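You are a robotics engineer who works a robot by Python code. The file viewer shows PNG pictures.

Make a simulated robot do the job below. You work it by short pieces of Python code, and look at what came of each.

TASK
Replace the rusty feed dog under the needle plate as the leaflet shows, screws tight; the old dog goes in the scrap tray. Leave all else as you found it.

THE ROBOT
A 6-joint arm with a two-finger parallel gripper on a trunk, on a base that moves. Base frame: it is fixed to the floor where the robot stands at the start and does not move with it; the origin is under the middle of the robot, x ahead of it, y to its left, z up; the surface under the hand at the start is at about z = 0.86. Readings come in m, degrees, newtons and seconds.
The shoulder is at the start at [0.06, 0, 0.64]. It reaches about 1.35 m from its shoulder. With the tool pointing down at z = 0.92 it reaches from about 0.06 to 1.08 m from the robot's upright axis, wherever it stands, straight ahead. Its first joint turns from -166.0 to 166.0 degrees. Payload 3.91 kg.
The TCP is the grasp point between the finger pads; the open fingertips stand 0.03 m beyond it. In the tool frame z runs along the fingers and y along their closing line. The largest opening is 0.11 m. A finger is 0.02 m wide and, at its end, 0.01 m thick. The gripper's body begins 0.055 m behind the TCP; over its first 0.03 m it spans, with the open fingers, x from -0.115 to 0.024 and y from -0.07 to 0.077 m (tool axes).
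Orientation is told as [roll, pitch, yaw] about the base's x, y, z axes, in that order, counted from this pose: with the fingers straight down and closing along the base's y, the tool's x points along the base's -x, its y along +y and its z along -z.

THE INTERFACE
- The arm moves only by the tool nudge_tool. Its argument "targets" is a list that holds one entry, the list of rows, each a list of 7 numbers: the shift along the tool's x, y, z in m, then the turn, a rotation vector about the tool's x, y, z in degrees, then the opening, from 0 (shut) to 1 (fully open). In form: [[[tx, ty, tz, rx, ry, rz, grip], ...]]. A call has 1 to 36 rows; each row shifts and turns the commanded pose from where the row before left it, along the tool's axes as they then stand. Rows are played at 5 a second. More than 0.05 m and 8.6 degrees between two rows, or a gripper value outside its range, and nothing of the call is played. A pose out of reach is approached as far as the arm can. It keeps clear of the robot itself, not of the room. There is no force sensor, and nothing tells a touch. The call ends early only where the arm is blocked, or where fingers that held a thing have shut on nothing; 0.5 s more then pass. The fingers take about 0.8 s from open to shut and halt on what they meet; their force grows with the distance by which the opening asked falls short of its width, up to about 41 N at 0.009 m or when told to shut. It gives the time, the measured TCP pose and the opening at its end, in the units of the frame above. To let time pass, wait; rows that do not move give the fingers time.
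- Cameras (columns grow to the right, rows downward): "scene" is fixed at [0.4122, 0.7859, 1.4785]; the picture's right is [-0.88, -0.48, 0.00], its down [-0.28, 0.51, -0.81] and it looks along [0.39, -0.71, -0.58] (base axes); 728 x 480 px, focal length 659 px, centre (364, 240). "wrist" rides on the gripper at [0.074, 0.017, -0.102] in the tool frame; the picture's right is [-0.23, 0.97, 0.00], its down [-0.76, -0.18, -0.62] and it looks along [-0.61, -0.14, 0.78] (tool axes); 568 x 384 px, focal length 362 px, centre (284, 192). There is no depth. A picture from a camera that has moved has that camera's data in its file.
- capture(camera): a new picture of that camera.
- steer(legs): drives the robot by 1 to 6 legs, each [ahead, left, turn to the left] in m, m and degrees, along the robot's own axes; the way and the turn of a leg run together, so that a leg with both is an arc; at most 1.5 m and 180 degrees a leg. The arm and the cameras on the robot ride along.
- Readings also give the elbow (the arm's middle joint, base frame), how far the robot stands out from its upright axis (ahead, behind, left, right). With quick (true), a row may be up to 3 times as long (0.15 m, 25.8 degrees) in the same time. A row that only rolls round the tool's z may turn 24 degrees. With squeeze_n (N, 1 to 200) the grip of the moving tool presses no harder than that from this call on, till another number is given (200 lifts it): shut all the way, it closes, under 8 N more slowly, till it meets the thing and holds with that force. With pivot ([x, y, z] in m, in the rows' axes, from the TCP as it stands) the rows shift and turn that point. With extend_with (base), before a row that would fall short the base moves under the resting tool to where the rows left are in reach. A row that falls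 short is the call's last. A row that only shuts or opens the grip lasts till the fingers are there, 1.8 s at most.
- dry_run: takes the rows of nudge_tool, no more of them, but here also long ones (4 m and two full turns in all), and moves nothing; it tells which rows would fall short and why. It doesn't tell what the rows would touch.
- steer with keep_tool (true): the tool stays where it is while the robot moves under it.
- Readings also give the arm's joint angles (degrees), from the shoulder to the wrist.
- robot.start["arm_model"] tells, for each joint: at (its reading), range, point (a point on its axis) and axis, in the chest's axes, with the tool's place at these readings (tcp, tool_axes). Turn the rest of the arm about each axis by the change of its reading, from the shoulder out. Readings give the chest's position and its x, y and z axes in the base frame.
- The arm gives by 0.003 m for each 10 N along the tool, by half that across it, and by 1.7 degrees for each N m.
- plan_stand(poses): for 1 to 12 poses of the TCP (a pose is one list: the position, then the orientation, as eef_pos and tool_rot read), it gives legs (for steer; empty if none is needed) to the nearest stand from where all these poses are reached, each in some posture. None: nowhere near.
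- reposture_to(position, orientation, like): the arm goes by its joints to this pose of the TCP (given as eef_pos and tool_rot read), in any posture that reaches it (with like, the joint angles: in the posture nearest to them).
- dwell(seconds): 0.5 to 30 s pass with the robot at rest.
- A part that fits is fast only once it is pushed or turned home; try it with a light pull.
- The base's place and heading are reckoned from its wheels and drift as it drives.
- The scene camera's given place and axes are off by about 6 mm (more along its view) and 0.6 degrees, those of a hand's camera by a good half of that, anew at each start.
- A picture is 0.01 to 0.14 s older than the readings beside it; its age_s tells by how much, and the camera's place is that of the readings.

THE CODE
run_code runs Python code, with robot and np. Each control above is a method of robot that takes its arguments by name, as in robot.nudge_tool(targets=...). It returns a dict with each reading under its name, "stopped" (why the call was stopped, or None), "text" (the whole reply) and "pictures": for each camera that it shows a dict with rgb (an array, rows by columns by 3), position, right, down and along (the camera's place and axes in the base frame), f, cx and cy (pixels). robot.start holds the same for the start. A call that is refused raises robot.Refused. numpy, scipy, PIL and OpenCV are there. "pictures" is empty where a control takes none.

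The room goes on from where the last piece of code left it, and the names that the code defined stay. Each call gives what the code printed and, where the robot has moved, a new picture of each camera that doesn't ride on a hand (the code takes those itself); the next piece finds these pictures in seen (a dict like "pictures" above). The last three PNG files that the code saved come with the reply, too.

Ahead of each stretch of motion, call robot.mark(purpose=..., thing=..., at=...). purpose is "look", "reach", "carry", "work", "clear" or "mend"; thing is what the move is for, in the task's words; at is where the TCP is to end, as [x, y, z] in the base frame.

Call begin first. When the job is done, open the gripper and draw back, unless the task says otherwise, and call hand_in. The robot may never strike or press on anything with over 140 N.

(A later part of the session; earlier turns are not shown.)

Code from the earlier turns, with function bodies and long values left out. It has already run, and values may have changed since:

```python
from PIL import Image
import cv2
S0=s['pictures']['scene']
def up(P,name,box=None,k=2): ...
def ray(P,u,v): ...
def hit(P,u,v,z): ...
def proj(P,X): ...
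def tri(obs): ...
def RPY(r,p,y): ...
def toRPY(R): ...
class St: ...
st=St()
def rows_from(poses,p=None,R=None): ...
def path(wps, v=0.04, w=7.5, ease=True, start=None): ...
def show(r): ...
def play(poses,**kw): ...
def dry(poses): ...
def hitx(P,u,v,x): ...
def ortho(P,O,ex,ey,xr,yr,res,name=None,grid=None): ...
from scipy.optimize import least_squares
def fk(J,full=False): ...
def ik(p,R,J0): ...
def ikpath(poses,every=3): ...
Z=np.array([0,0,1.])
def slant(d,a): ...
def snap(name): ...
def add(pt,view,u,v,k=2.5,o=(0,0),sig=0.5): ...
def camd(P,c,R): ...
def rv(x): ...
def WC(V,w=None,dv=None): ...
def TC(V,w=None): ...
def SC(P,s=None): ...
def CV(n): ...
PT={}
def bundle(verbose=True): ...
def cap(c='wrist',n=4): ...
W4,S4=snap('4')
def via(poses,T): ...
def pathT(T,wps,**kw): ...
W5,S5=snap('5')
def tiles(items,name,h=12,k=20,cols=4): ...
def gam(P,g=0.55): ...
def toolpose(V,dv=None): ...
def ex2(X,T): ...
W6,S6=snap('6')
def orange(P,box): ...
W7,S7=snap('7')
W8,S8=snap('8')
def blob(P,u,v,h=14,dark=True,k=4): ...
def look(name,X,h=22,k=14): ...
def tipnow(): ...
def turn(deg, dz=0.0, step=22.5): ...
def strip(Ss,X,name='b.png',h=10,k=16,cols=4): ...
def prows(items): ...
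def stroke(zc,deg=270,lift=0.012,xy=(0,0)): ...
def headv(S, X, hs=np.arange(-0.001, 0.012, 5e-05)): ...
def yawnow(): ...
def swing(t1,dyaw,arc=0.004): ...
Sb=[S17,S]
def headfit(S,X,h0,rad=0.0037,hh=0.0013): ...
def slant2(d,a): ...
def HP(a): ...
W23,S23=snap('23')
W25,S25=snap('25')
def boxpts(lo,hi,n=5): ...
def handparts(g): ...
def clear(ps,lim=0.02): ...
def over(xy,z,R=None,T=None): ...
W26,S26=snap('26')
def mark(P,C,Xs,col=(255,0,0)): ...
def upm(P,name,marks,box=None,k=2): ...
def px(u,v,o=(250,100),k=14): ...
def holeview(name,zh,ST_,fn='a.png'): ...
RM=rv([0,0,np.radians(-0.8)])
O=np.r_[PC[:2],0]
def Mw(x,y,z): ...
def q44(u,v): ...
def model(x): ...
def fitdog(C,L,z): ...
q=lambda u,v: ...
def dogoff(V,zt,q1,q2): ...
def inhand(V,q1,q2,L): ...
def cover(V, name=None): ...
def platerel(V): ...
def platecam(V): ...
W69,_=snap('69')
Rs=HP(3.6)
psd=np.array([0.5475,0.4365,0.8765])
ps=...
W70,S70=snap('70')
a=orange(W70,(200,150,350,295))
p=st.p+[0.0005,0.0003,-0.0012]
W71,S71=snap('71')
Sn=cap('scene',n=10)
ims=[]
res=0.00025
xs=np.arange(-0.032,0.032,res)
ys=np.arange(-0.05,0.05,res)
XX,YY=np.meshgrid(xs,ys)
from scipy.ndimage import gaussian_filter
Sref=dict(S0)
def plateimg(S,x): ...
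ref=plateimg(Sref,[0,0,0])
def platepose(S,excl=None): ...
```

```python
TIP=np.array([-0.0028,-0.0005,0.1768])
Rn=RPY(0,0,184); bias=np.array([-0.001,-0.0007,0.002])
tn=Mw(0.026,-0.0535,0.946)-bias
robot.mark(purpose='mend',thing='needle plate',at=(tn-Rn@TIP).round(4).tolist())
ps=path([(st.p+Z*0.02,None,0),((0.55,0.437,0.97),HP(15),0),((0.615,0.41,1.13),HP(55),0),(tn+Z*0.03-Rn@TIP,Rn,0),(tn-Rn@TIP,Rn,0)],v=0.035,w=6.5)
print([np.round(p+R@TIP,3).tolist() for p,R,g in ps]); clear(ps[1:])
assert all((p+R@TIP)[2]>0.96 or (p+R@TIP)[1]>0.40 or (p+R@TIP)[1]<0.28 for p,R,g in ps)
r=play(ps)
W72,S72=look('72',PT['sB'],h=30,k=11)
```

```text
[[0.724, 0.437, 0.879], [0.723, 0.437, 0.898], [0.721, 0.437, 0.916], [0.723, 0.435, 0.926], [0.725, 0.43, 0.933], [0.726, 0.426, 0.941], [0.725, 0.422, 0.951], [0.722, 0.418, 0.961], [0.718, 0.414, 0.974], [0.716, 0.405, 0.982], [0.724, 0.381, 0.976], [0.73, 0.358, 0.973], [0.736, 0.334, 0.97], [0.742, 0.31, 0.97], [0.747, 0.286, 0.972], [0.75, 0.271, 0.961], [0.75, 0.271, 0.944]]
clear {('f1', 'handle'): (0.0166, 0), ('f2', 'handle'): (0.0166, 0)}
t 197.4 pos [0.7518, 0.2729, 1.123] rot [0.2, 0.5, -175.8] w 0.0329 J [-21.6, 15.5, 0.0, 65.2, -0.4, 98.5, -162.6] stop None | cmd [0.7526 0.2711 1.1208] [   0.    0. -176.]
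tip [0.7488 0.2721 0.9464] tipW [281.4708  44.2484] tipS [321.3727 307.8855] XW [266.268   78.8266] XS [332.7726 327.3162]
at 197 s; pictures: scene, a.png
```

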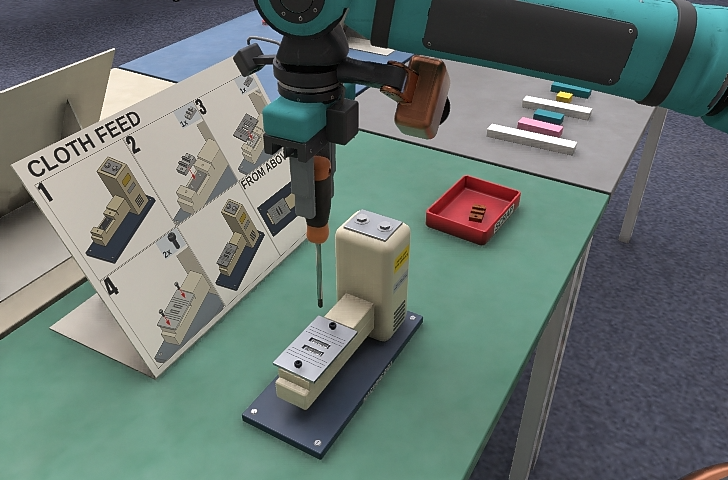

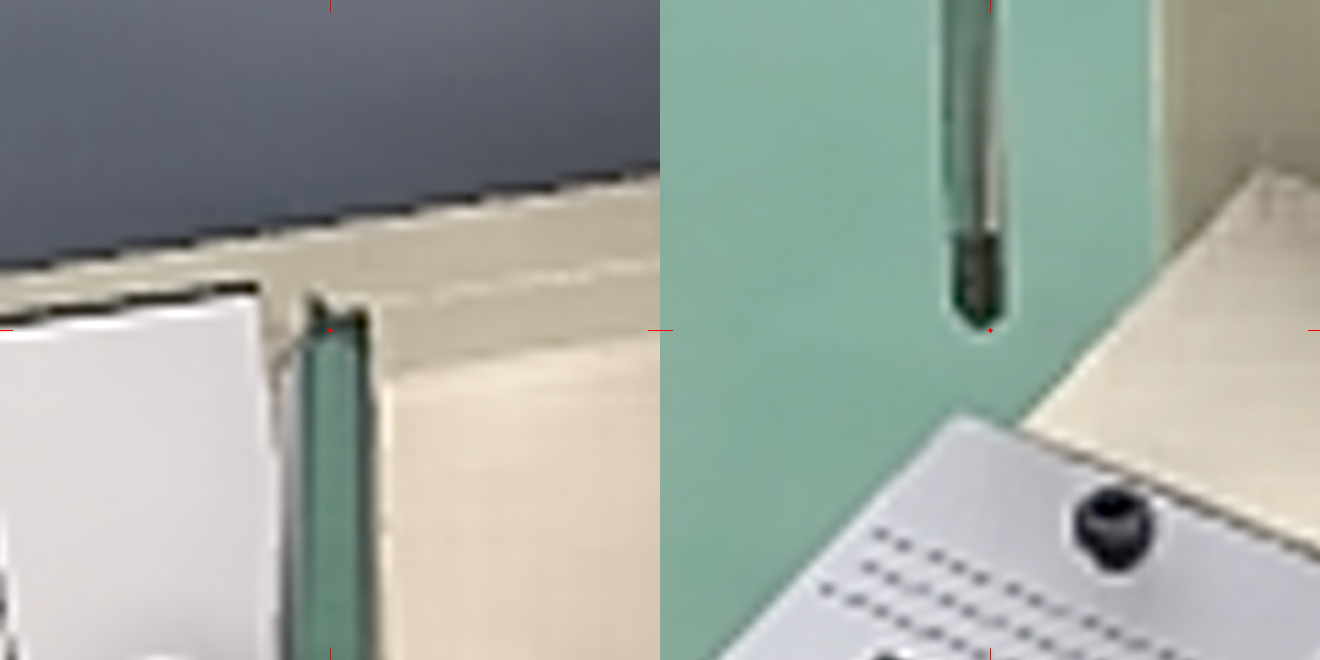

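```python
TIP=np.array([-0.0016,0.0,0.1768])
C=WC(W72); p,R=toolpose(W72); t=p+R@TIP; cn=hit(C,281.47+(258-330)/11,44.25+(293-330)/11,0.9375); g=RM.T@(t-cn); print('tip rel corner',g,RM.T@(t-O))
dx=-0.0022-g[0]; dy=-0.0038-g[1]; print(dx,dy)
assert abs(dx)<0.003 and 0<dy<0.004
r=prows([('m',(dx*0.8,0,-0.008)),('m',(0,dy*0.5,-0.007)),('m',(0,dy*0.5,0))])
W73,S73=look('73',PT['sB'],h=30,k=11); ex=(XX>0.015)&(YY<-0.035); print(platepose(S73,ex))
```

```text
tip rel corner [ 0.0006 -0.0052  0.0089] [ 0.0273 -0.0525  0.9464]
-0.0028192887945166665 0.0014000378826368007
t 198.2 pos [0.7494, 0.2733, 1.1069] rot [0.4, 0.0, -175.8] w 0.0329 J [-21.8, 15.2, 0.0, 67.2, -0.5, 97.4, -162.5] stop None | cmd [0.7503 0.2725 1.1058] [   0.    0. -176.]
tip [0.7475 0.2721 0.9311] tipW [281.7556  42.4069] tipS [322.728  317.6302] XW [265.5683  82.864 ] XS [332.7726 327.3162]
[ 0.49 -0.7  -0.88]
at 198 s; pictures: scene, a.png
```

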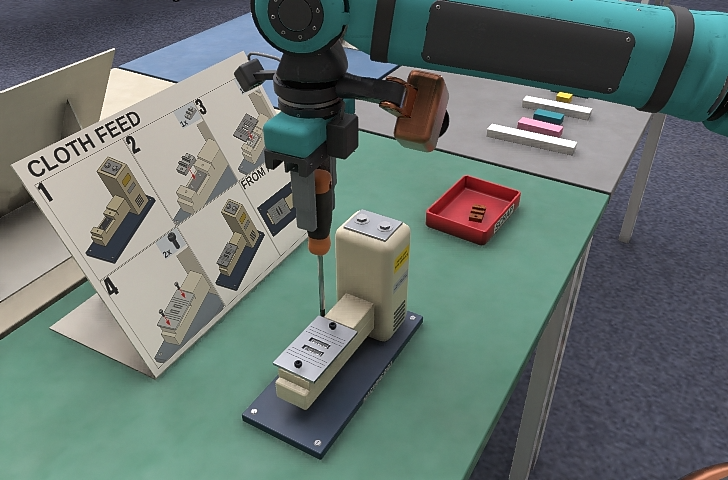

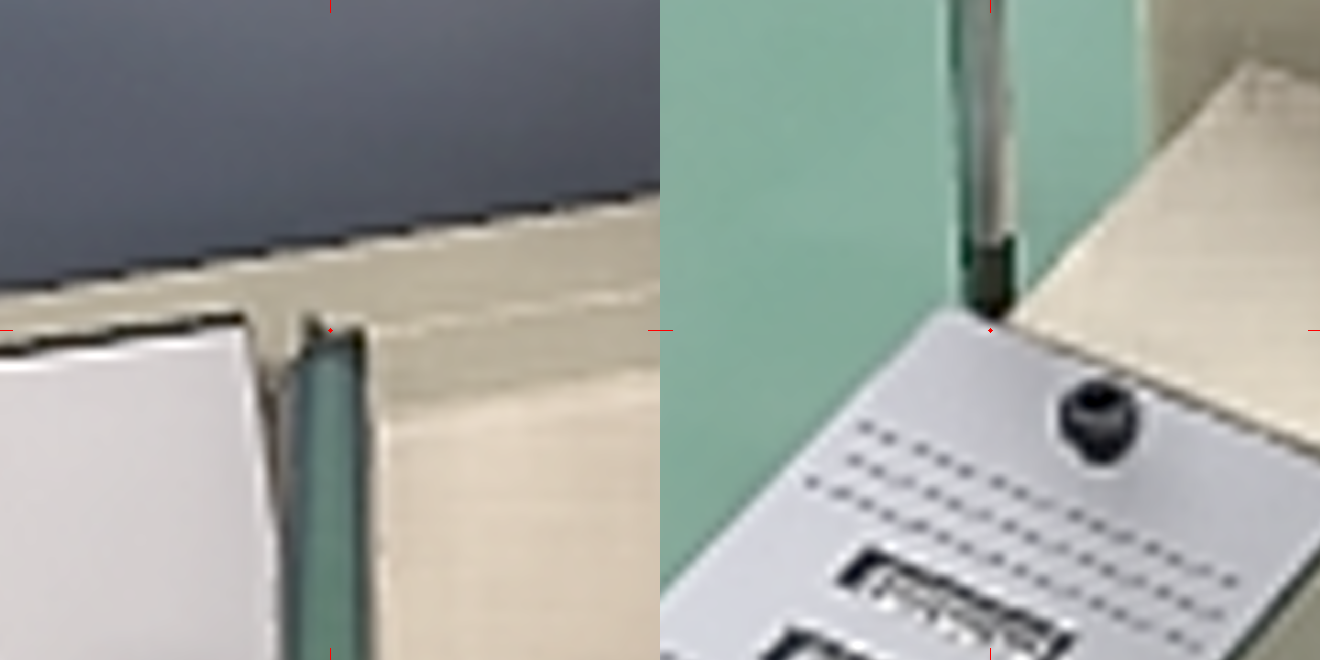

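```python
step=0.0028
for i in range(4):
    r=prows([('m',(0,step/2,0))]*2 if i==0 else [('m',(0,step,0))])
    S=cap('scene',n=6); x=platepose(S,ex); need=-(x[1]+25*np.radians(x[2])); print(x,need)
    if need<0.3: break
    step=min(need,1.1)*0.001
W74,S74=look('74',PT['sB'],h=30,k=11)
```

```text
t 199.3 pos [0.7499, 0.2763, 1.1081] rot [0.3, 0.2, -175.8] w 0.0329 J [-21.9, 15.2, 0.0, 67.2, -0.3, 97.1, -162.4] stop None | cmd [0.7503 0.2753 1.1058] [   0.    0. -176.]
[0.35 0.27 0.33] -0.41398966328953224
tip [0.7481 0.274  0.9306] tipW [281.7556  42.4069] tipS [321.473  318.7081] XW [268.0668  83.5377] XS [332.7726 327.3162]
at 199 s; pictures: scene, a.png
```

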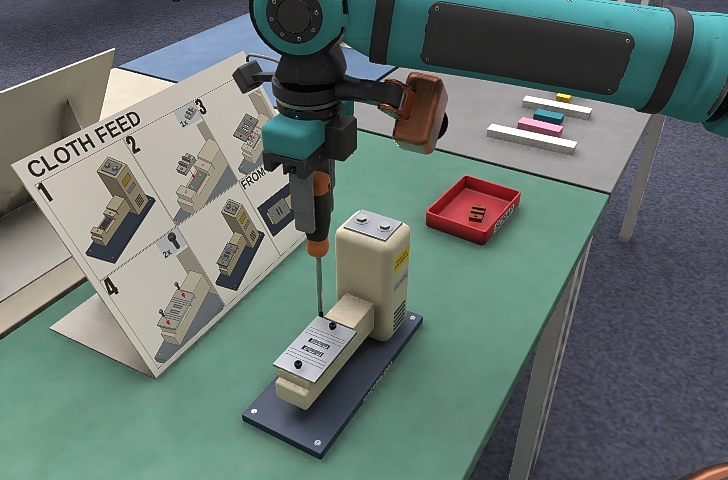

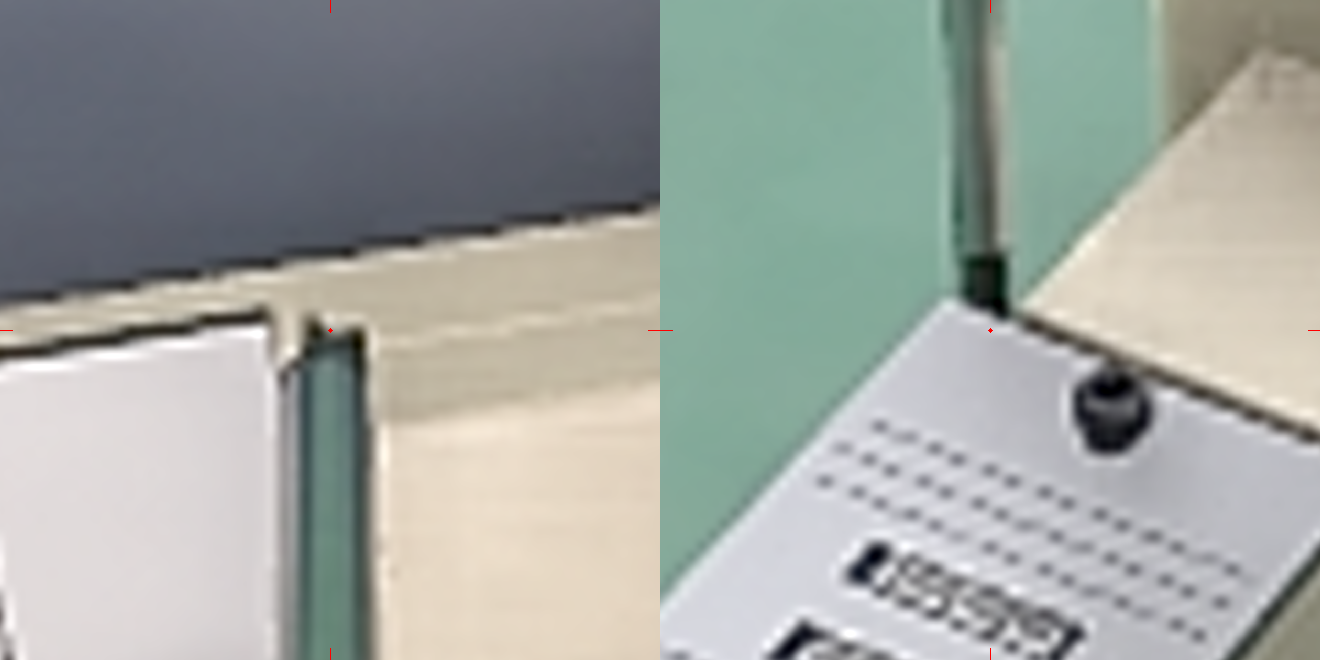

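```python
tB=np.r_[PT['sB'][:2]+[0.0010,0.0008],0.9485]
robot.mark(purpose='reach',thing='inner plate screw',at=(tB+Z*0.177).round(4).tolist())
t=tipnow(); d=tB-t
r=prows([('m',(0,-0.002,0.003)),('m',(0,0,0.018)),('m',(d[0]*0.4,(d[1]+0.002)*0.4,0.005)),('m',(d[0]*0.6,(d[1]+0.002)*0.6,-0.001)),('m',(0,0,d[2]-0.025))])
W75,S75=look('75',PT['sB']); print(platepose(S75))
```

```text
t 200.8 pos [0.7237, 0.2895, 1.129] rot [0.0, 0.3, -175.8] w 0.0329 J [-23.6, 13.6, 0.0, 67.4, -0.1, 98.5, -160.6] stop None | cmd [0.7256 0.2894 1.1253] [   0.    0. -176.]
tip [0.7221 0.2896 0.9515] tipW [281.7556  42.4069] tipS [332.6646 320.5526] XW [283.1278  36.1682] XS [332.7726 327.3162]
[0.33 0.25 0.33]
at 201 s; pictures: scene, a.png
```

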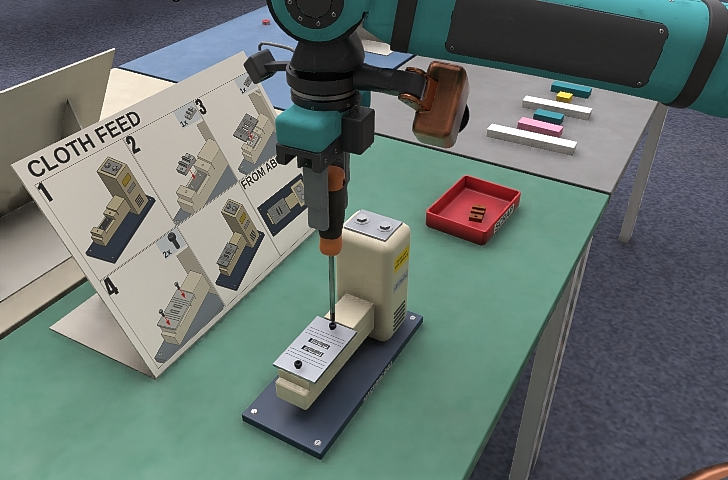

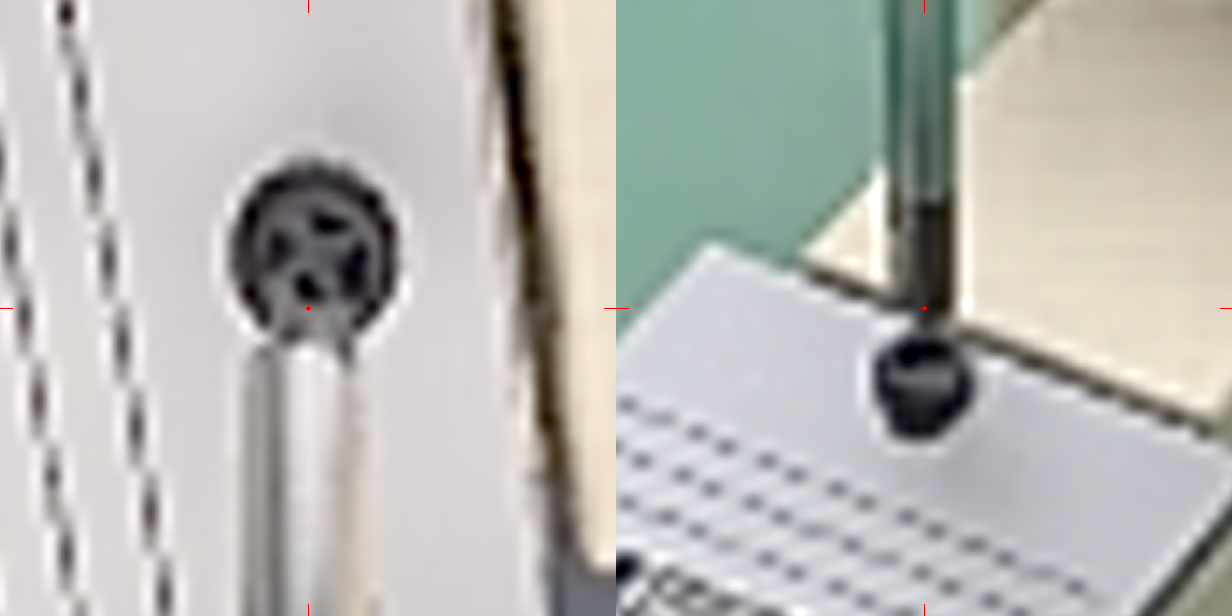

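```python
robot.mark(purpose='work',thing='inner plate screw',at=[0.7245,0.2895,1.117])
zc=0.9386; dz=zc-tipnow()[2]
r=prows([('m',(0.0005,-0.0002,dz*0.5)),('m',Z*dz*0.5),('t',-270)])
W76,S76=look('76',PT['sB']); 
r=prows([('m',Z*0.006),('m',Z*0.006)])
W77,S77=snap('77'); Tb=[S75,S77]; strip([Sb[0],Sb[5],S75,S77],PT['sB']); tiles([(gam(W77,0.6),282,42)],'c.png',h=20,k=12)
print(headfit(S75,PT['sB'],0.003),headfit(S77,PT['sB'],0.003),platepose(S77))
```

```text
t 204.1 pos [0.7225, 0.2894, 1.1203] rot [0.1, 0.0, -86.1] w 0.0329 J [-23.7, 13.5, 0.0, 68.4, 0.0, 97.7, 109.8] stop None | cmd [0.7244 0.2907 1.1154] [  0.   0. -86.]
tip [0.7236 0.2889 0.9428] tipW [281.7556  42.4069] tipS [332.0691 325.2425] XW [281.0053  41.7696] XS [332.7726 327.3162]
t 205.0 pos [0.7237, 0.2903, 1.1295] rot [0.2, -0.1, -86.0] w 0.0329 J [-23.7, 13.9, 0.0, 66.8, -0.1, 99.0, 109.6] stop None | cmd [0.7244 0.2907 1.1274] [  0.   0. -86.]
(np.float64(3.5), np.float64(-0.1)) (np.float64(3.1), np.float64(-0.1)) [0.33 0.25 0.33]
at 205 s; pictures: scene, a.png, b.png, c.png
```

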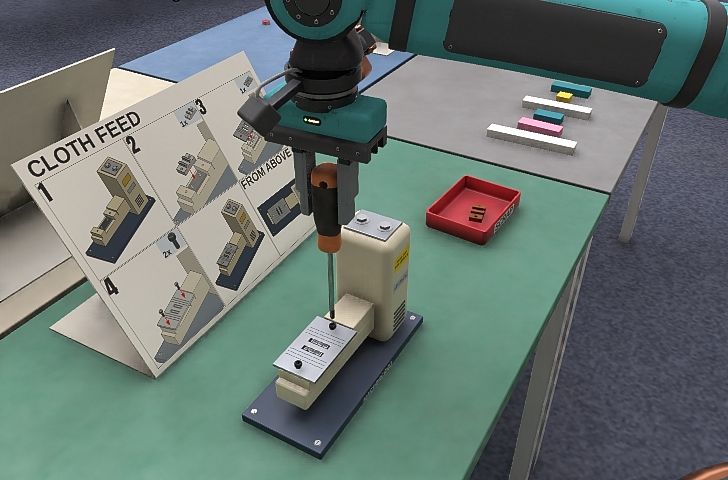

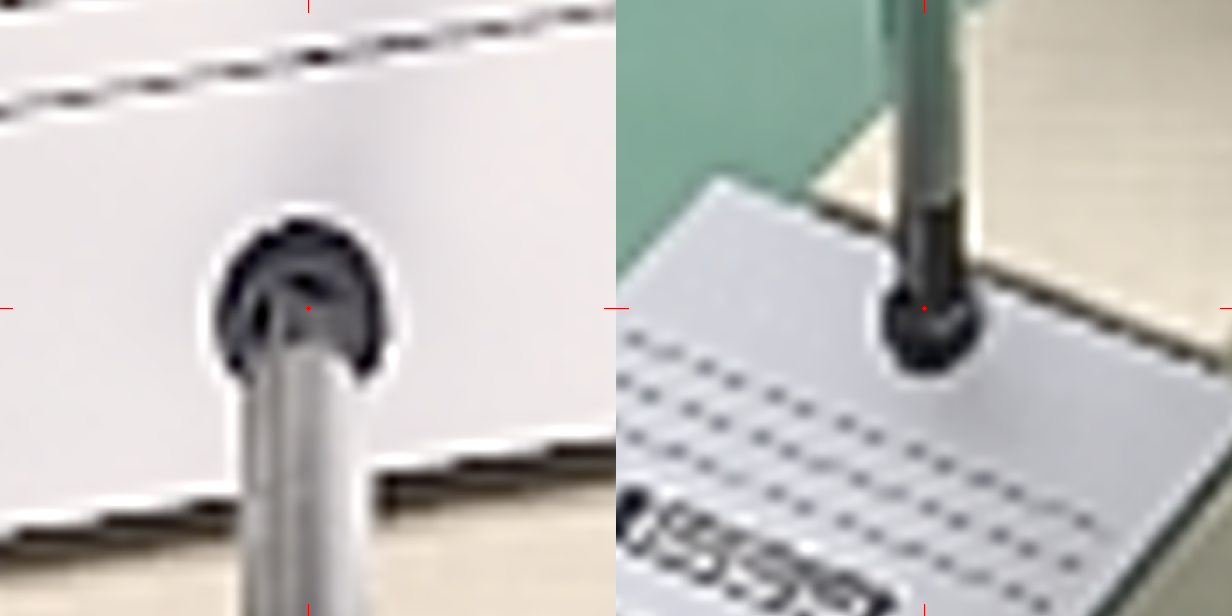

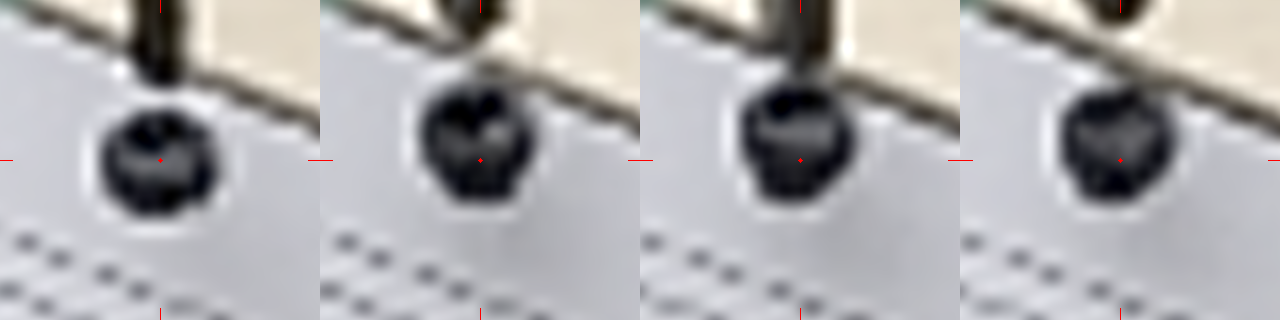

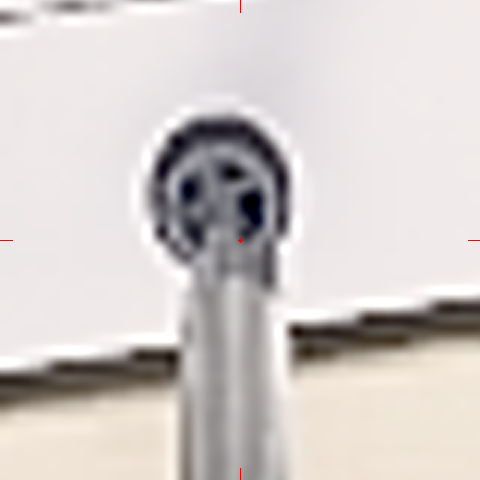

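```python
def drive(zc,deg=270,xy=(0,0),lift=True,back=270):
    dz=zc-tipnow()[2]
    return prows([('t',back),('m',(xy[0],xy[1],dz*0.55)),('m',(0,0,dz*0.45)),('t',-deg)]+([('m',Z*0.0055)]*2 if lift else []))
for i in range(3):
    zc-=0.00053; r=drive(zc,xy=(-0.0004,0) if i==0 else (0,0))
    W,S=look('78_%d'%i,PT['sB']); Tb.append(S); print(blob(S,332.8,327,h=5))
    if r['stopped']: break
else:
    zc-=0.00053; r=drive(zc,lift=False)
    W79,S79=look('79',PT['sB']); Tb.append(S79)
strip(Tb+[Sb[0],Sb[1]],PT['sB'])
```

```text
t 211.1 pos [0.7233, 0.2915, 1.1283] rot [-0.1, -0.2, -86.1] w 0.0325 J [-23.8, 13.9, 0.0, 66.9, -0.2, 99.1, 109.9] stop None | cmd [0.724  0.2907 1.1259] [  0.   0. -86.]
tip [0.723  0.2886 0.9526] tipW [281.7556  42.4069] tipS [332.4785 319.1214] XW [281.8108  37.2403] XS [332.7726 327.3162]
(array([333.4772, 325.932 ]), 49.0625)
t 217.1 pos [0.7232, 0.2917, 1.128] rot [0.2, -0.4, -86.1] w 0.0325 J [-23.9, 13.7, 0.0, 67.3, -0.4, 98.7, 109.9] stop None | cmd [0.724  0.2907 1.1253] [  0.   0. -86.]
tip [0.7232 0.2895 0.9507] tipW [281.7556  42.4069] tipS [331.9647 320.7027] XW [281.6623  39.314 ] XS [332.7726 327.3162]
(array([332.7388, 326.814 ]), 36.40625)
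t 223.1 pos [0.7235, 0.2912, 1.1282] rot [0.1, 0.0, -86.2] w 0.0325 J [-23.8, 13.7, 0.0, 67.3, -0.2, 98.7, 110.0] stop None | cmd [0.724  0.2907 1.1248] [  0.   0. -86.]
tip [0.7238 0.2889 0.9515] tipW [281.7556  42.4069] tipS [331.7587 319.7454] XW [280.7668  38.3574] XS [332.7726 327.3162]
(array([332.7688, 327.2015]), 36.4375)
t 228.9 pos [0.7241, 0.2892, 1.1174] rot [0.1, 0.2, -86.1] w 0.0325 J [-23.6, 13.4, 0.0, 68.9, 0.1, 97.3, 109.7] stop None | cmd [0.724  0.2907 1.1133] [  0.   0. -86.]
tip [0.7233 0.2893 0.9405] tipW [281.7556  42.4069] tipS [332.1885 326.9851] XW [281.5789  43.2183] XS [332.7726 327.3162]
at 229 s; pictures: scene, a.png, b.png
```

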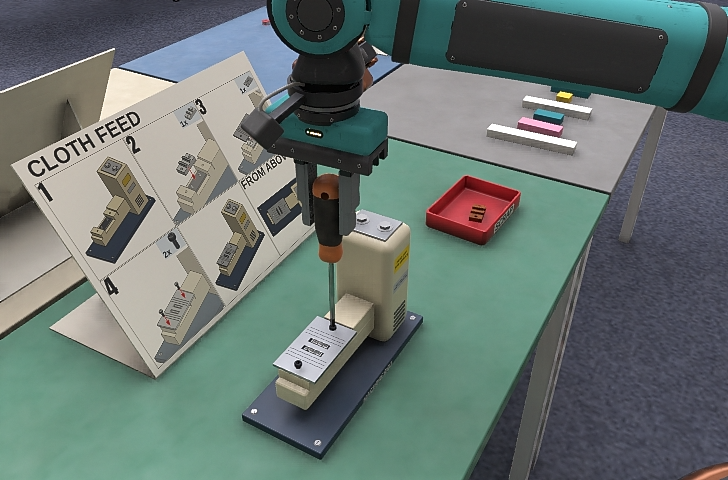

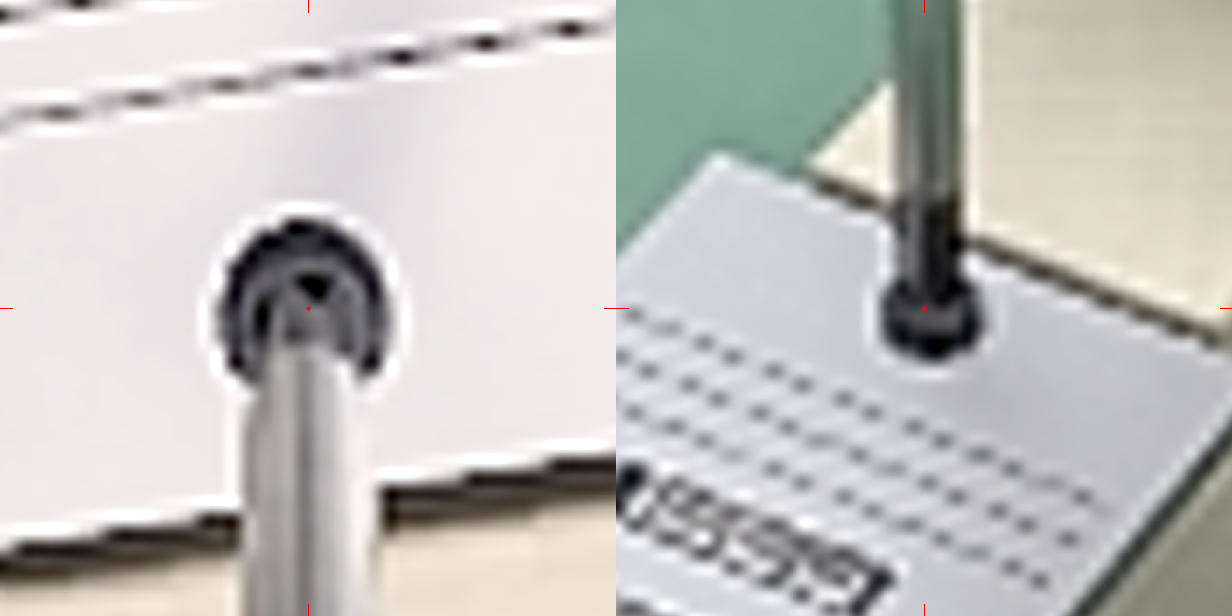

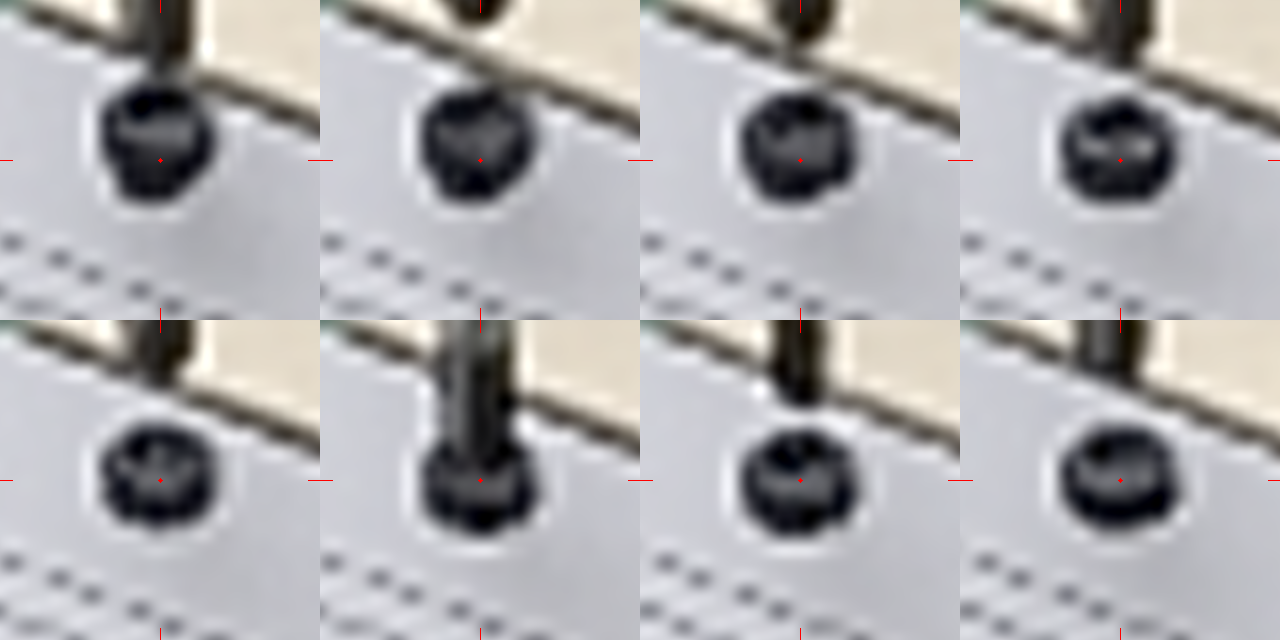

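```python
def holepos(V):
    g=V['rgb'][175:215,235:295].astype(np.float32); g=g[...,0]; g=g/np.percentile(g,90); g=cv2.resize(g,None,fx=4,fy=4)
    return g
Href=holepos(W79)
def twist(V):
    g=holepos(V); t=Href[50:135,35:165]; m=cv2.matchTemplate(g,t,cv2.TM_CCOEFF_NORMED); _,mx,_,loc=cv2.minMaxLoc(m); return ((loc[0]-35)/4,(loc[1]-50)/4,round(mx,2))
LOG=[]
def status(name):
    W,S=snap(name); p,R=toolpose(W); lag=(toRPY(R)[2]-toRPY(st.R)[2]+180)%360-180
    print(name,'yaw',toRPY(st.R)[2].round(1),'lag',lag.round(2),'tipz',(p+R@TIP)[2].round(4),'w',W['w'],'twist',twist(W)); LOG.append(W); return lag,twist(W),W['w']
dz=0.9347-(tipnow()[2]+0.011)
r=prows([('m',Z*0.0055)]*2+[('t',180),('m',Z*dz*0.55),('m',Z*dz*0.45),('t',-67)])
status('80')
tiles([(gam(V,0.6),282,42) for V in LOG],'a.png',h=14,k=12); up(LOG[-1],'b.png',(200,20,360,300),3)
```

```text
t 232.6 pos [0.7216, 0.2878, 1.1161] rot [-0.2, 0.0, 27.0] w 0.0325 J [-23.7, 13.2, 0.0, 69.2, -0.3, 97.3, -3.3] stop None | cmd [0.7227 0.2883 1.1115] [ 0.  0. 27.]
80 yaw 27.0 lag -0.13 tipz 0.9397 w 0.0325 twist (-0.25, 0.5, 0.93)
at 233 s; pictures: scene, a.png, b.png
```

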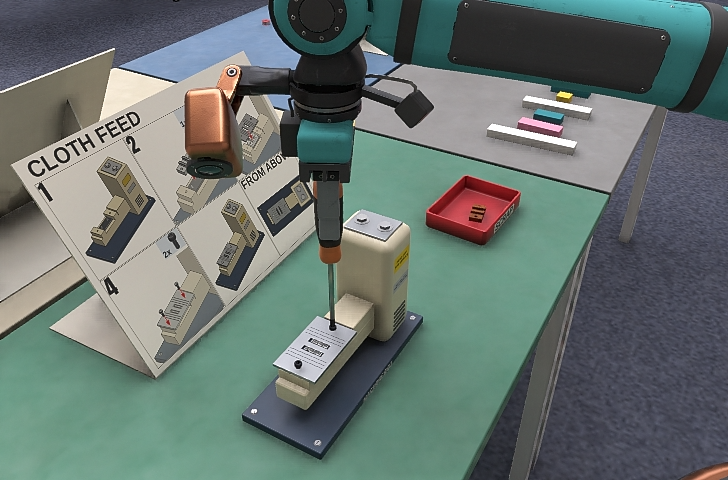

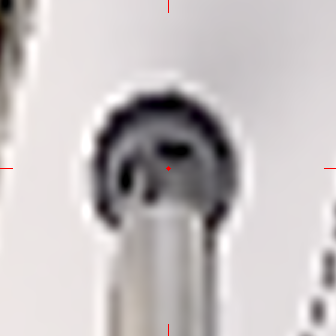

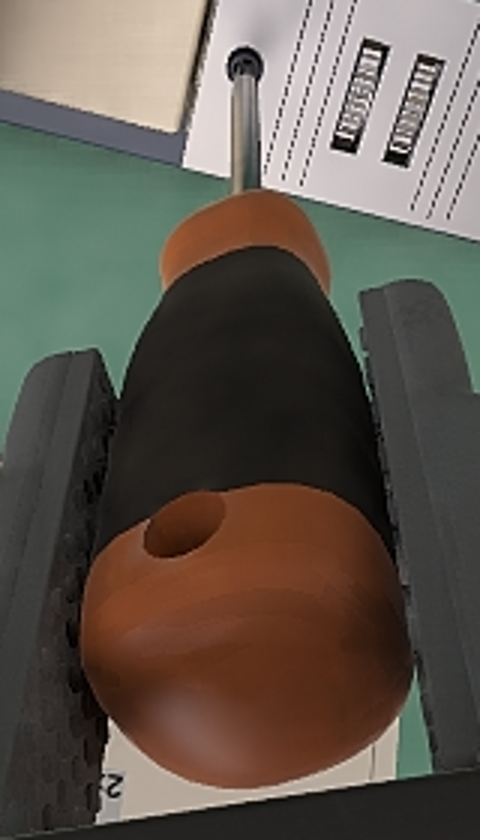

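```python
for i in range(6):
    r=prows([('s',-20)]); lag,tw,w_=status('81_%d'%i)
    if r['stopped'] or lag>0.35 or abs(tw[0])>1.2: break
tiles([(gam(V,0.6),282,42) for V in LOG],'a.png',h=12,k=14); up(LOG[-1],'b.png',(200,20,360,300),3); strip([V['S'] for V in LOG]+[Sb[0]],PT['sB'],'c.png')
```

```text
t 233.8 pos [0.7227, 0.2898, 1.1172] rot [-0.2, 0.2, 6.9] w 0.0325 J [-23.6, 13.4, 0.0, 68.9, -0.1, 97.7, 16.7] stop None | cmd [0.7225 0.2889 1.1115] [0. 0. 7.]
81_0 yaw 7.0 lag -0.05 tipz 0.9399 w 0.0325 twist (0.0, 0.25, 0.96)
t 234.8 pos [0.723, 0.2901, 1.1172] rot [-0.2, 0.1, -12.8] w 0.0325 J [-23.6, 13.5, 0.0, 68.8, 0.1, 97.8, 36.5] stop None | cmd [0.7225 0.2894 1.1115] [  0.   0. -13.]
81_1 yaw -13.0 lag 0.12 tipz 0.94 w 0.0325 twist (-0.25, 0.5, 0.95)
t 235.8 pos [0.7222, 0.2904, 1.1163] rot [-0.3, -0.2, -32.6] w 0.0325 J [-23.9, 13.5, 0.0, 68.8, -0.4, 97.7, 56.4] stop None | cmd [0.7228 0.2899 1.1115] [  0.   0. -33.]
81_2 yaw -33.0 lag 0.4 tipz 0.9394 w 0.0325 twist (-0.25, 0.5, 0.96)
at 236 s; pictures: scene, a.png, b.png, c.png
```

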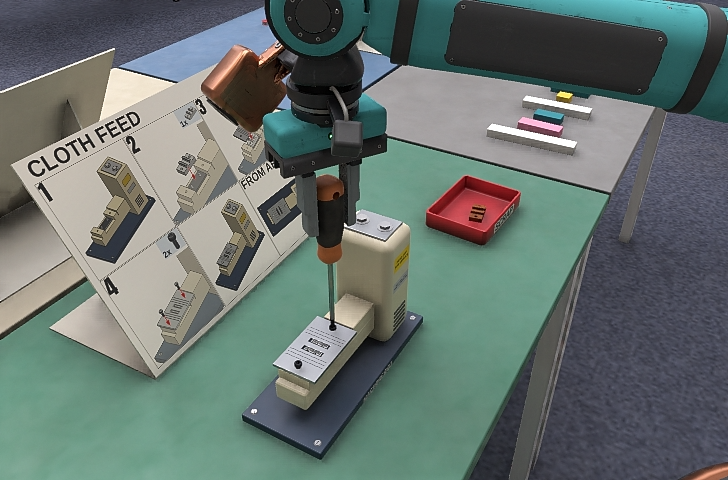

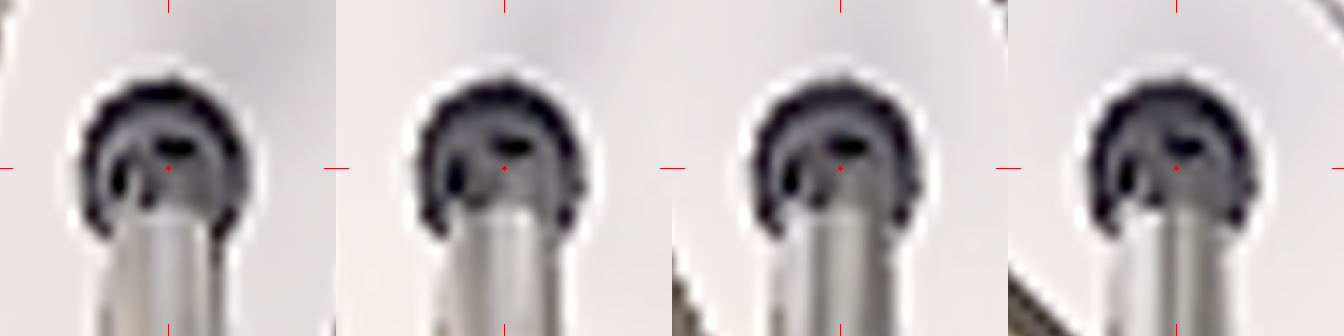

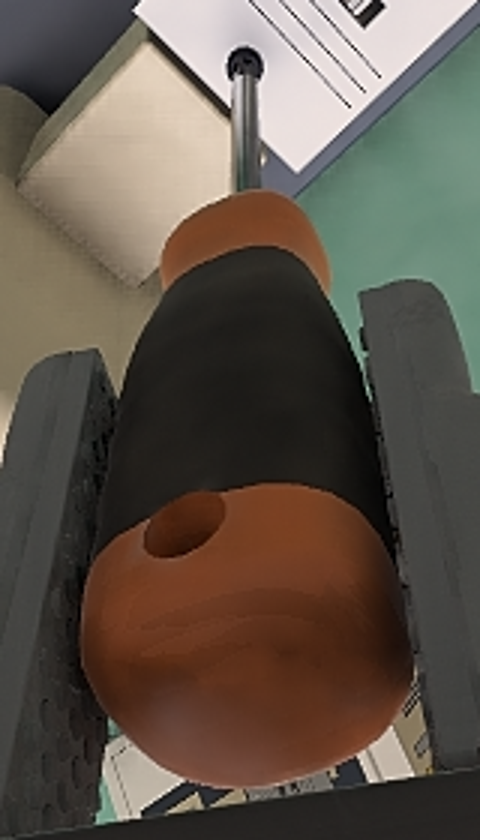

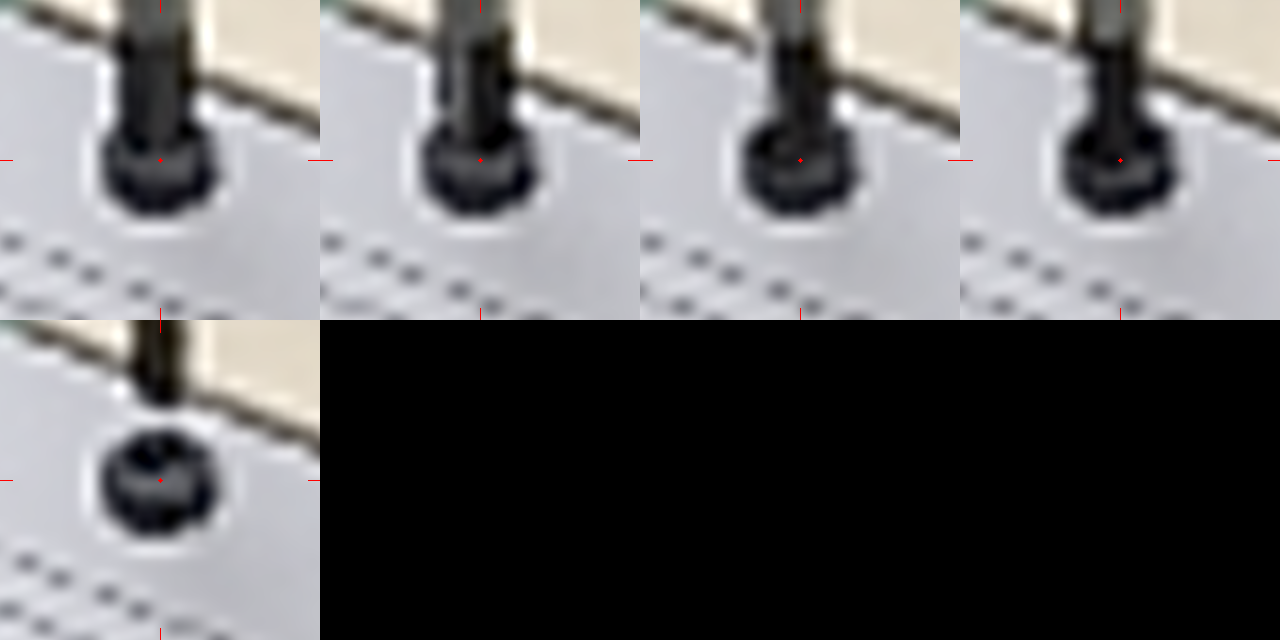

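```python
for i in range(2):
    r=prows([('s',-15)]); lag,tw,w_=status('82_%d'%i)
    if r['stopped'] or lag>0.9 or abs(tw[0])>1.2: break
tiles([(gam(V,0.6),282,42) for V in LOG[-4:]],'a.png',h=12,k=14); up(LOG[-1],'b.png',(200,20,360,300),3); strip([V['S'] for V in LOG[-3:]]+[Sb[0]],PT['sB'],'c.png')
```

```text
t 236.6 pos [0.7225, 0.2901, 1.1176] rot [0.1, 0.0, -47.2] w 0.0325 J [-23.7, 13.3, 0.0, 69.0, 0.0, 97.4, 71.0] stop None | cmd [0.723  0.2903 1.1115] [  0.   0. -48.]
82_0 yaw -48.0 lag 0.72 tipz 0.9397 w 0.0325 twist (0.0, 0.25, 0.97)
t 237.5 pos [0.7235, 0.2901, 1.1164] rot [0.0, -0.3, -62.1] w 0.0325 J [-23.8, 13.4, 0.0, 68.9, -0.3, 97.4, 86.0] stop None | cmd [0.7234 0.2905 1.1115] [  0.   0. -63.]
82_1 yaw -63.0 lag 0.75 tipz 0.9393 w 0.0325 twist (0.0, 0.25, 0.98)
at 238 s; pictures: scene, a.png, b.png, c.png
```

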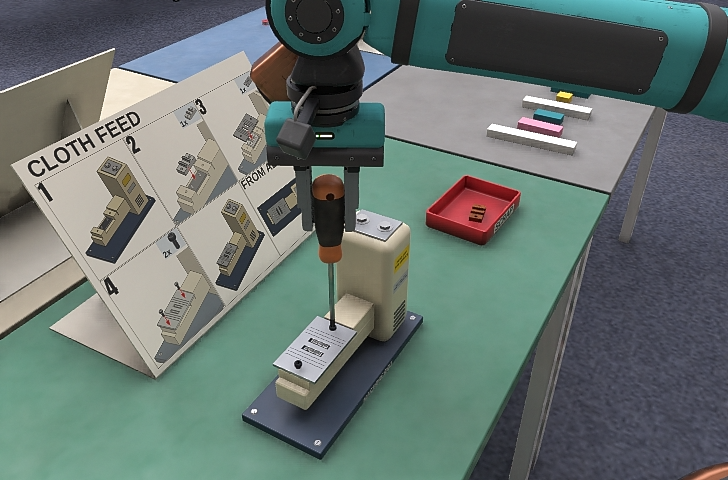

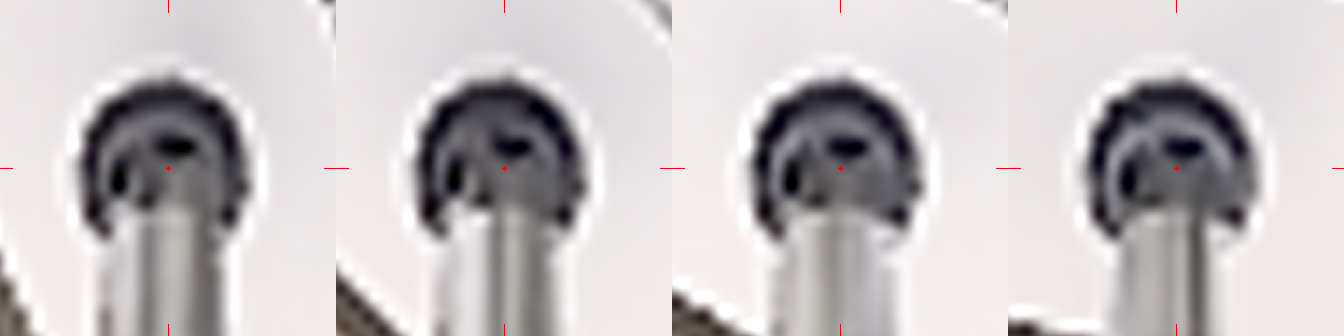

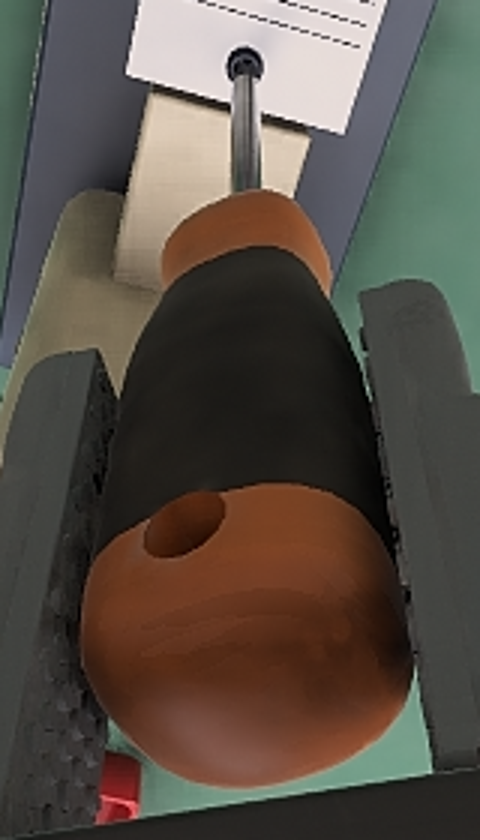

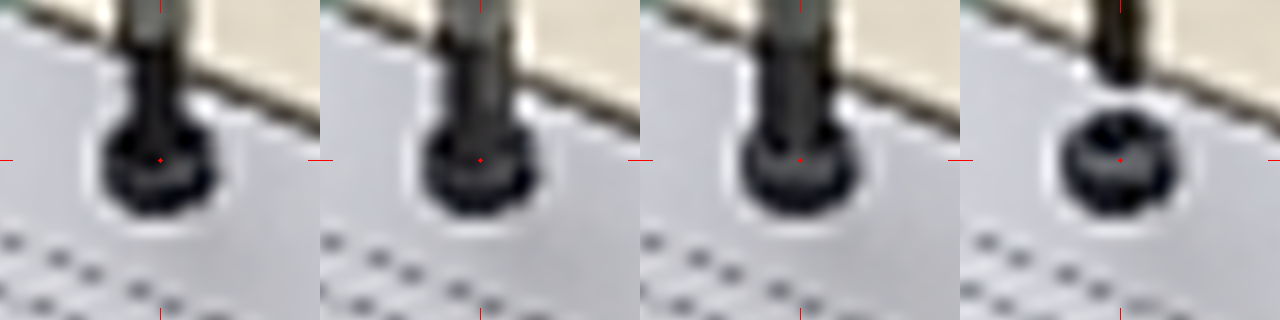

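```python
for i in range(3):
    r=prows([('s',-11)]); lag,tw,w_=status('83_%d'%i)
    if r['stopped'] or lag>1.4 or abs(tw[0])>1.2 or lag<0.5: break
tiles([(gam(V,0.6),282,42) for V in LOG[-4:]],'a.png',h=12,k=14); up(LOG[-1],'b.png',(200,20,360,300),3); strip([V['S'] for V in LOG[-3:]]+[Sb[0]],PT['sB'],'c.png')
```

```text
t 238.3 pos [0.7233, 0.2898, 1.1174] rot [0.1, -0.2, -72.9] w 0.0325 J [-23.8, 13.5, 0.0, 68.8, -0.2, 97.5, 96.7] stop None | cmd [0.7237 0.2906 1.1115] [  0.   0. -74.]
83_0 yaw -74.0 lag 0.99 tipz 0.9399 w 0.0325 twist (0.0, 0.25, 0.99)
t 239.0 pos [0.7236, 0.29, 1.1174] rot [0.1, -0.2, -83.7] w 0.0325 J [-23.8, 13.5, 0.0, 68.7, -0.2, 97.6, 107.5] stop None | cmd [0.724  0.2907 1.1115] [  0.   0. -85.]
83_1 yaw -85.0 lag 1.25 tipz 0.9398 w 0.0325 twist (0.0, 0.25, 0.99)
t 239.8 pos [0.7237, 0.291, 1.1162] rot [0.1, -0.4, -94.6] w 0.0325 J [-23.9, 13.6, 0.0, 68.6, -0.4, 97.7, 118.4] stop None | cmd [0.7243 0.2907 1.1115] [  0.   0. -96.]
83_2 yaw -96.0 lag 1.35 tipz 0.9392 w 0.0325 twist (0.0, 0.25, 0.99)
at 240 s; pictures: scene, a.png, b.png, c.png
```

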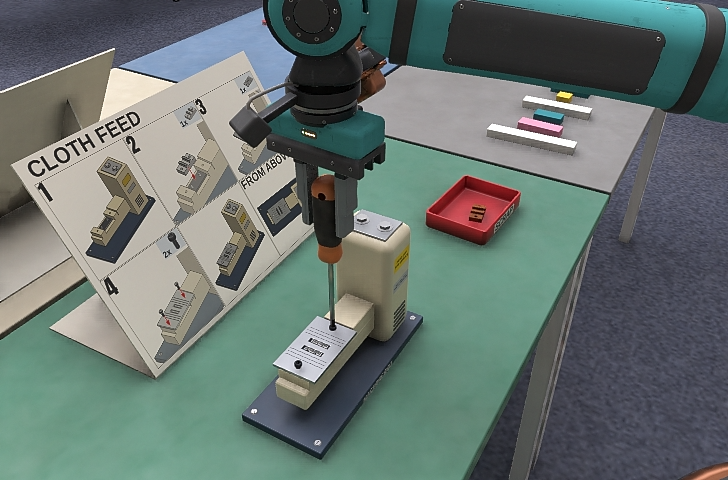

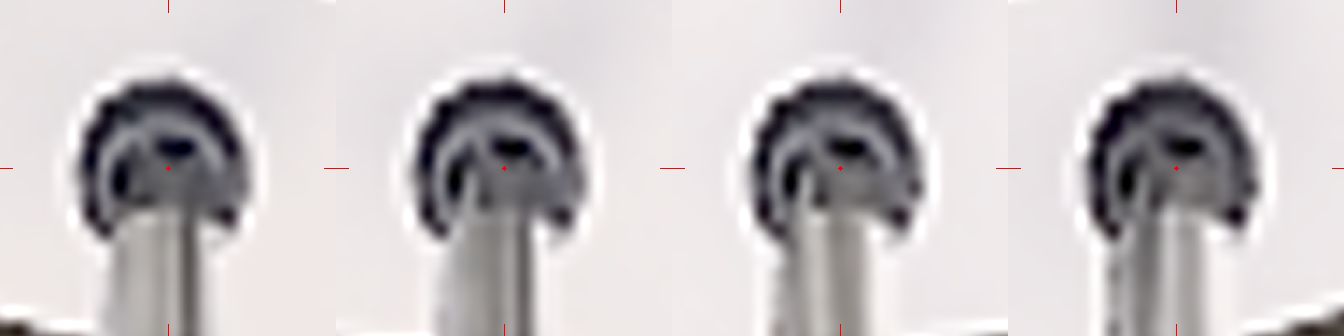

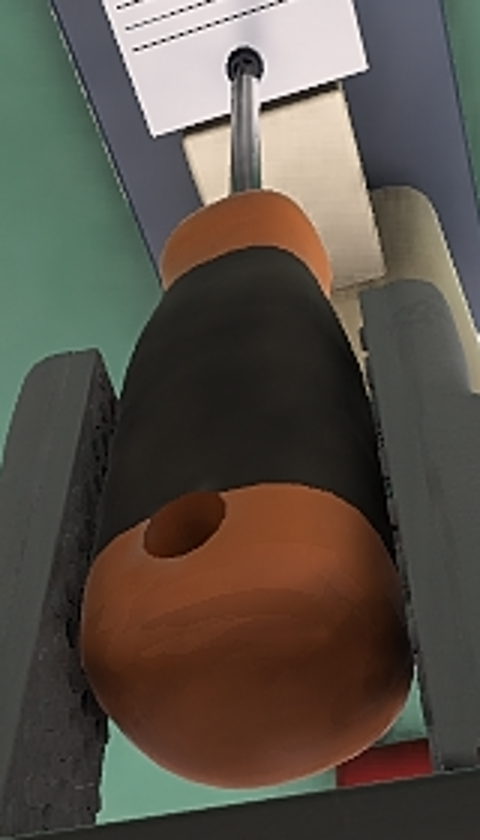

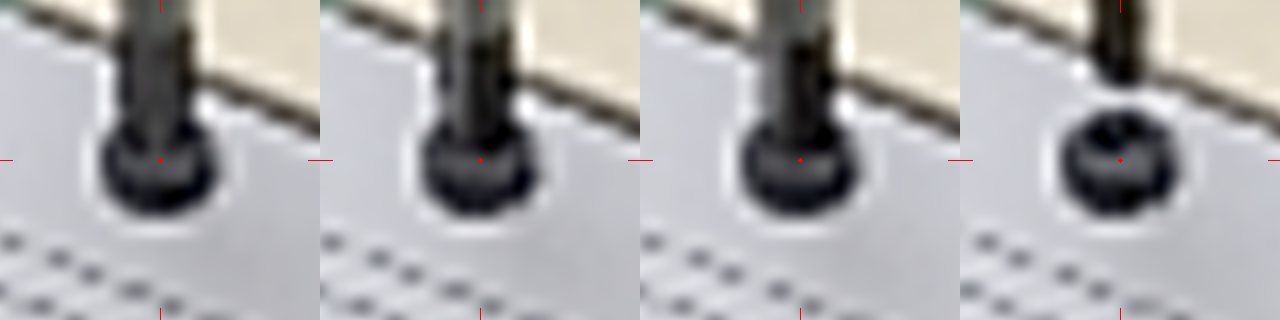

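```python
prev=lag
for i in range(4):
    r=prows([('s',-11)]); lag,tw,w_=status('84_%d'%i)
    if r['stopped'] or lag>1.9 or abs(tw[0])>1.0 or lag<prev-0.25: break
    prev=lag
tiles([(gam(V,0.6),282,42) for V in LOG[-4:]],'a.png',h=12,k=14); up(LOG[-1],'b.png',(200,20,360,300),3); print(platepose(LOG[-1]['S']))
```

```text
t 240.6 pos [0.7241, 0.2906, 1.1162] rot [0.1, -0.3, -105.5] w 0.0325 J [-23.8, 13.6, 0.0, 68.6, -0.3, 97.7, 129.2] stop None | cmd [0.7246 0.2906 1.1115] [   0.    0. -107.]
84_0 yaw -107.0 lag 1.49 tipz 0.9396 w 0.0325 twist (0.0, 0.25, 0.99)
t 241.4 pos [0.7243, 0.2916, 1.1176] rot [0.2, -0.3, -116.2] w 0.0325 J [-23.8, 13.7, 0.0, 68.6, -0.3, 97.7, 140.0] stop None | cmd [0.7248 0.2905 1.1115] [   0.    0. -118.]
84_1 yaw -118.0 lag 1.77 tipz 0.9396 w 0.0325 twist (0.0, 0.25, 0.95)
t 242.1 pos [0.7247, 0.2916, 1.1176] rot [0.1, -0.3, -126.9] w 0.0325 J [-23.8, 13.7, 0.0, 68.5, -0.3, 97.8, 150.7] stop None | cmd [0.7251 0.2903 1.1115] [   0.    0. -129.]
84_2 yaw -129.0 lag 2.1 tipz 0.9405 w 0.0325 twist (0.25, 0.25, 0.9)
[0.36 0.27 0.28]
at 242 s; pictures: scene, a.png, b.png
```

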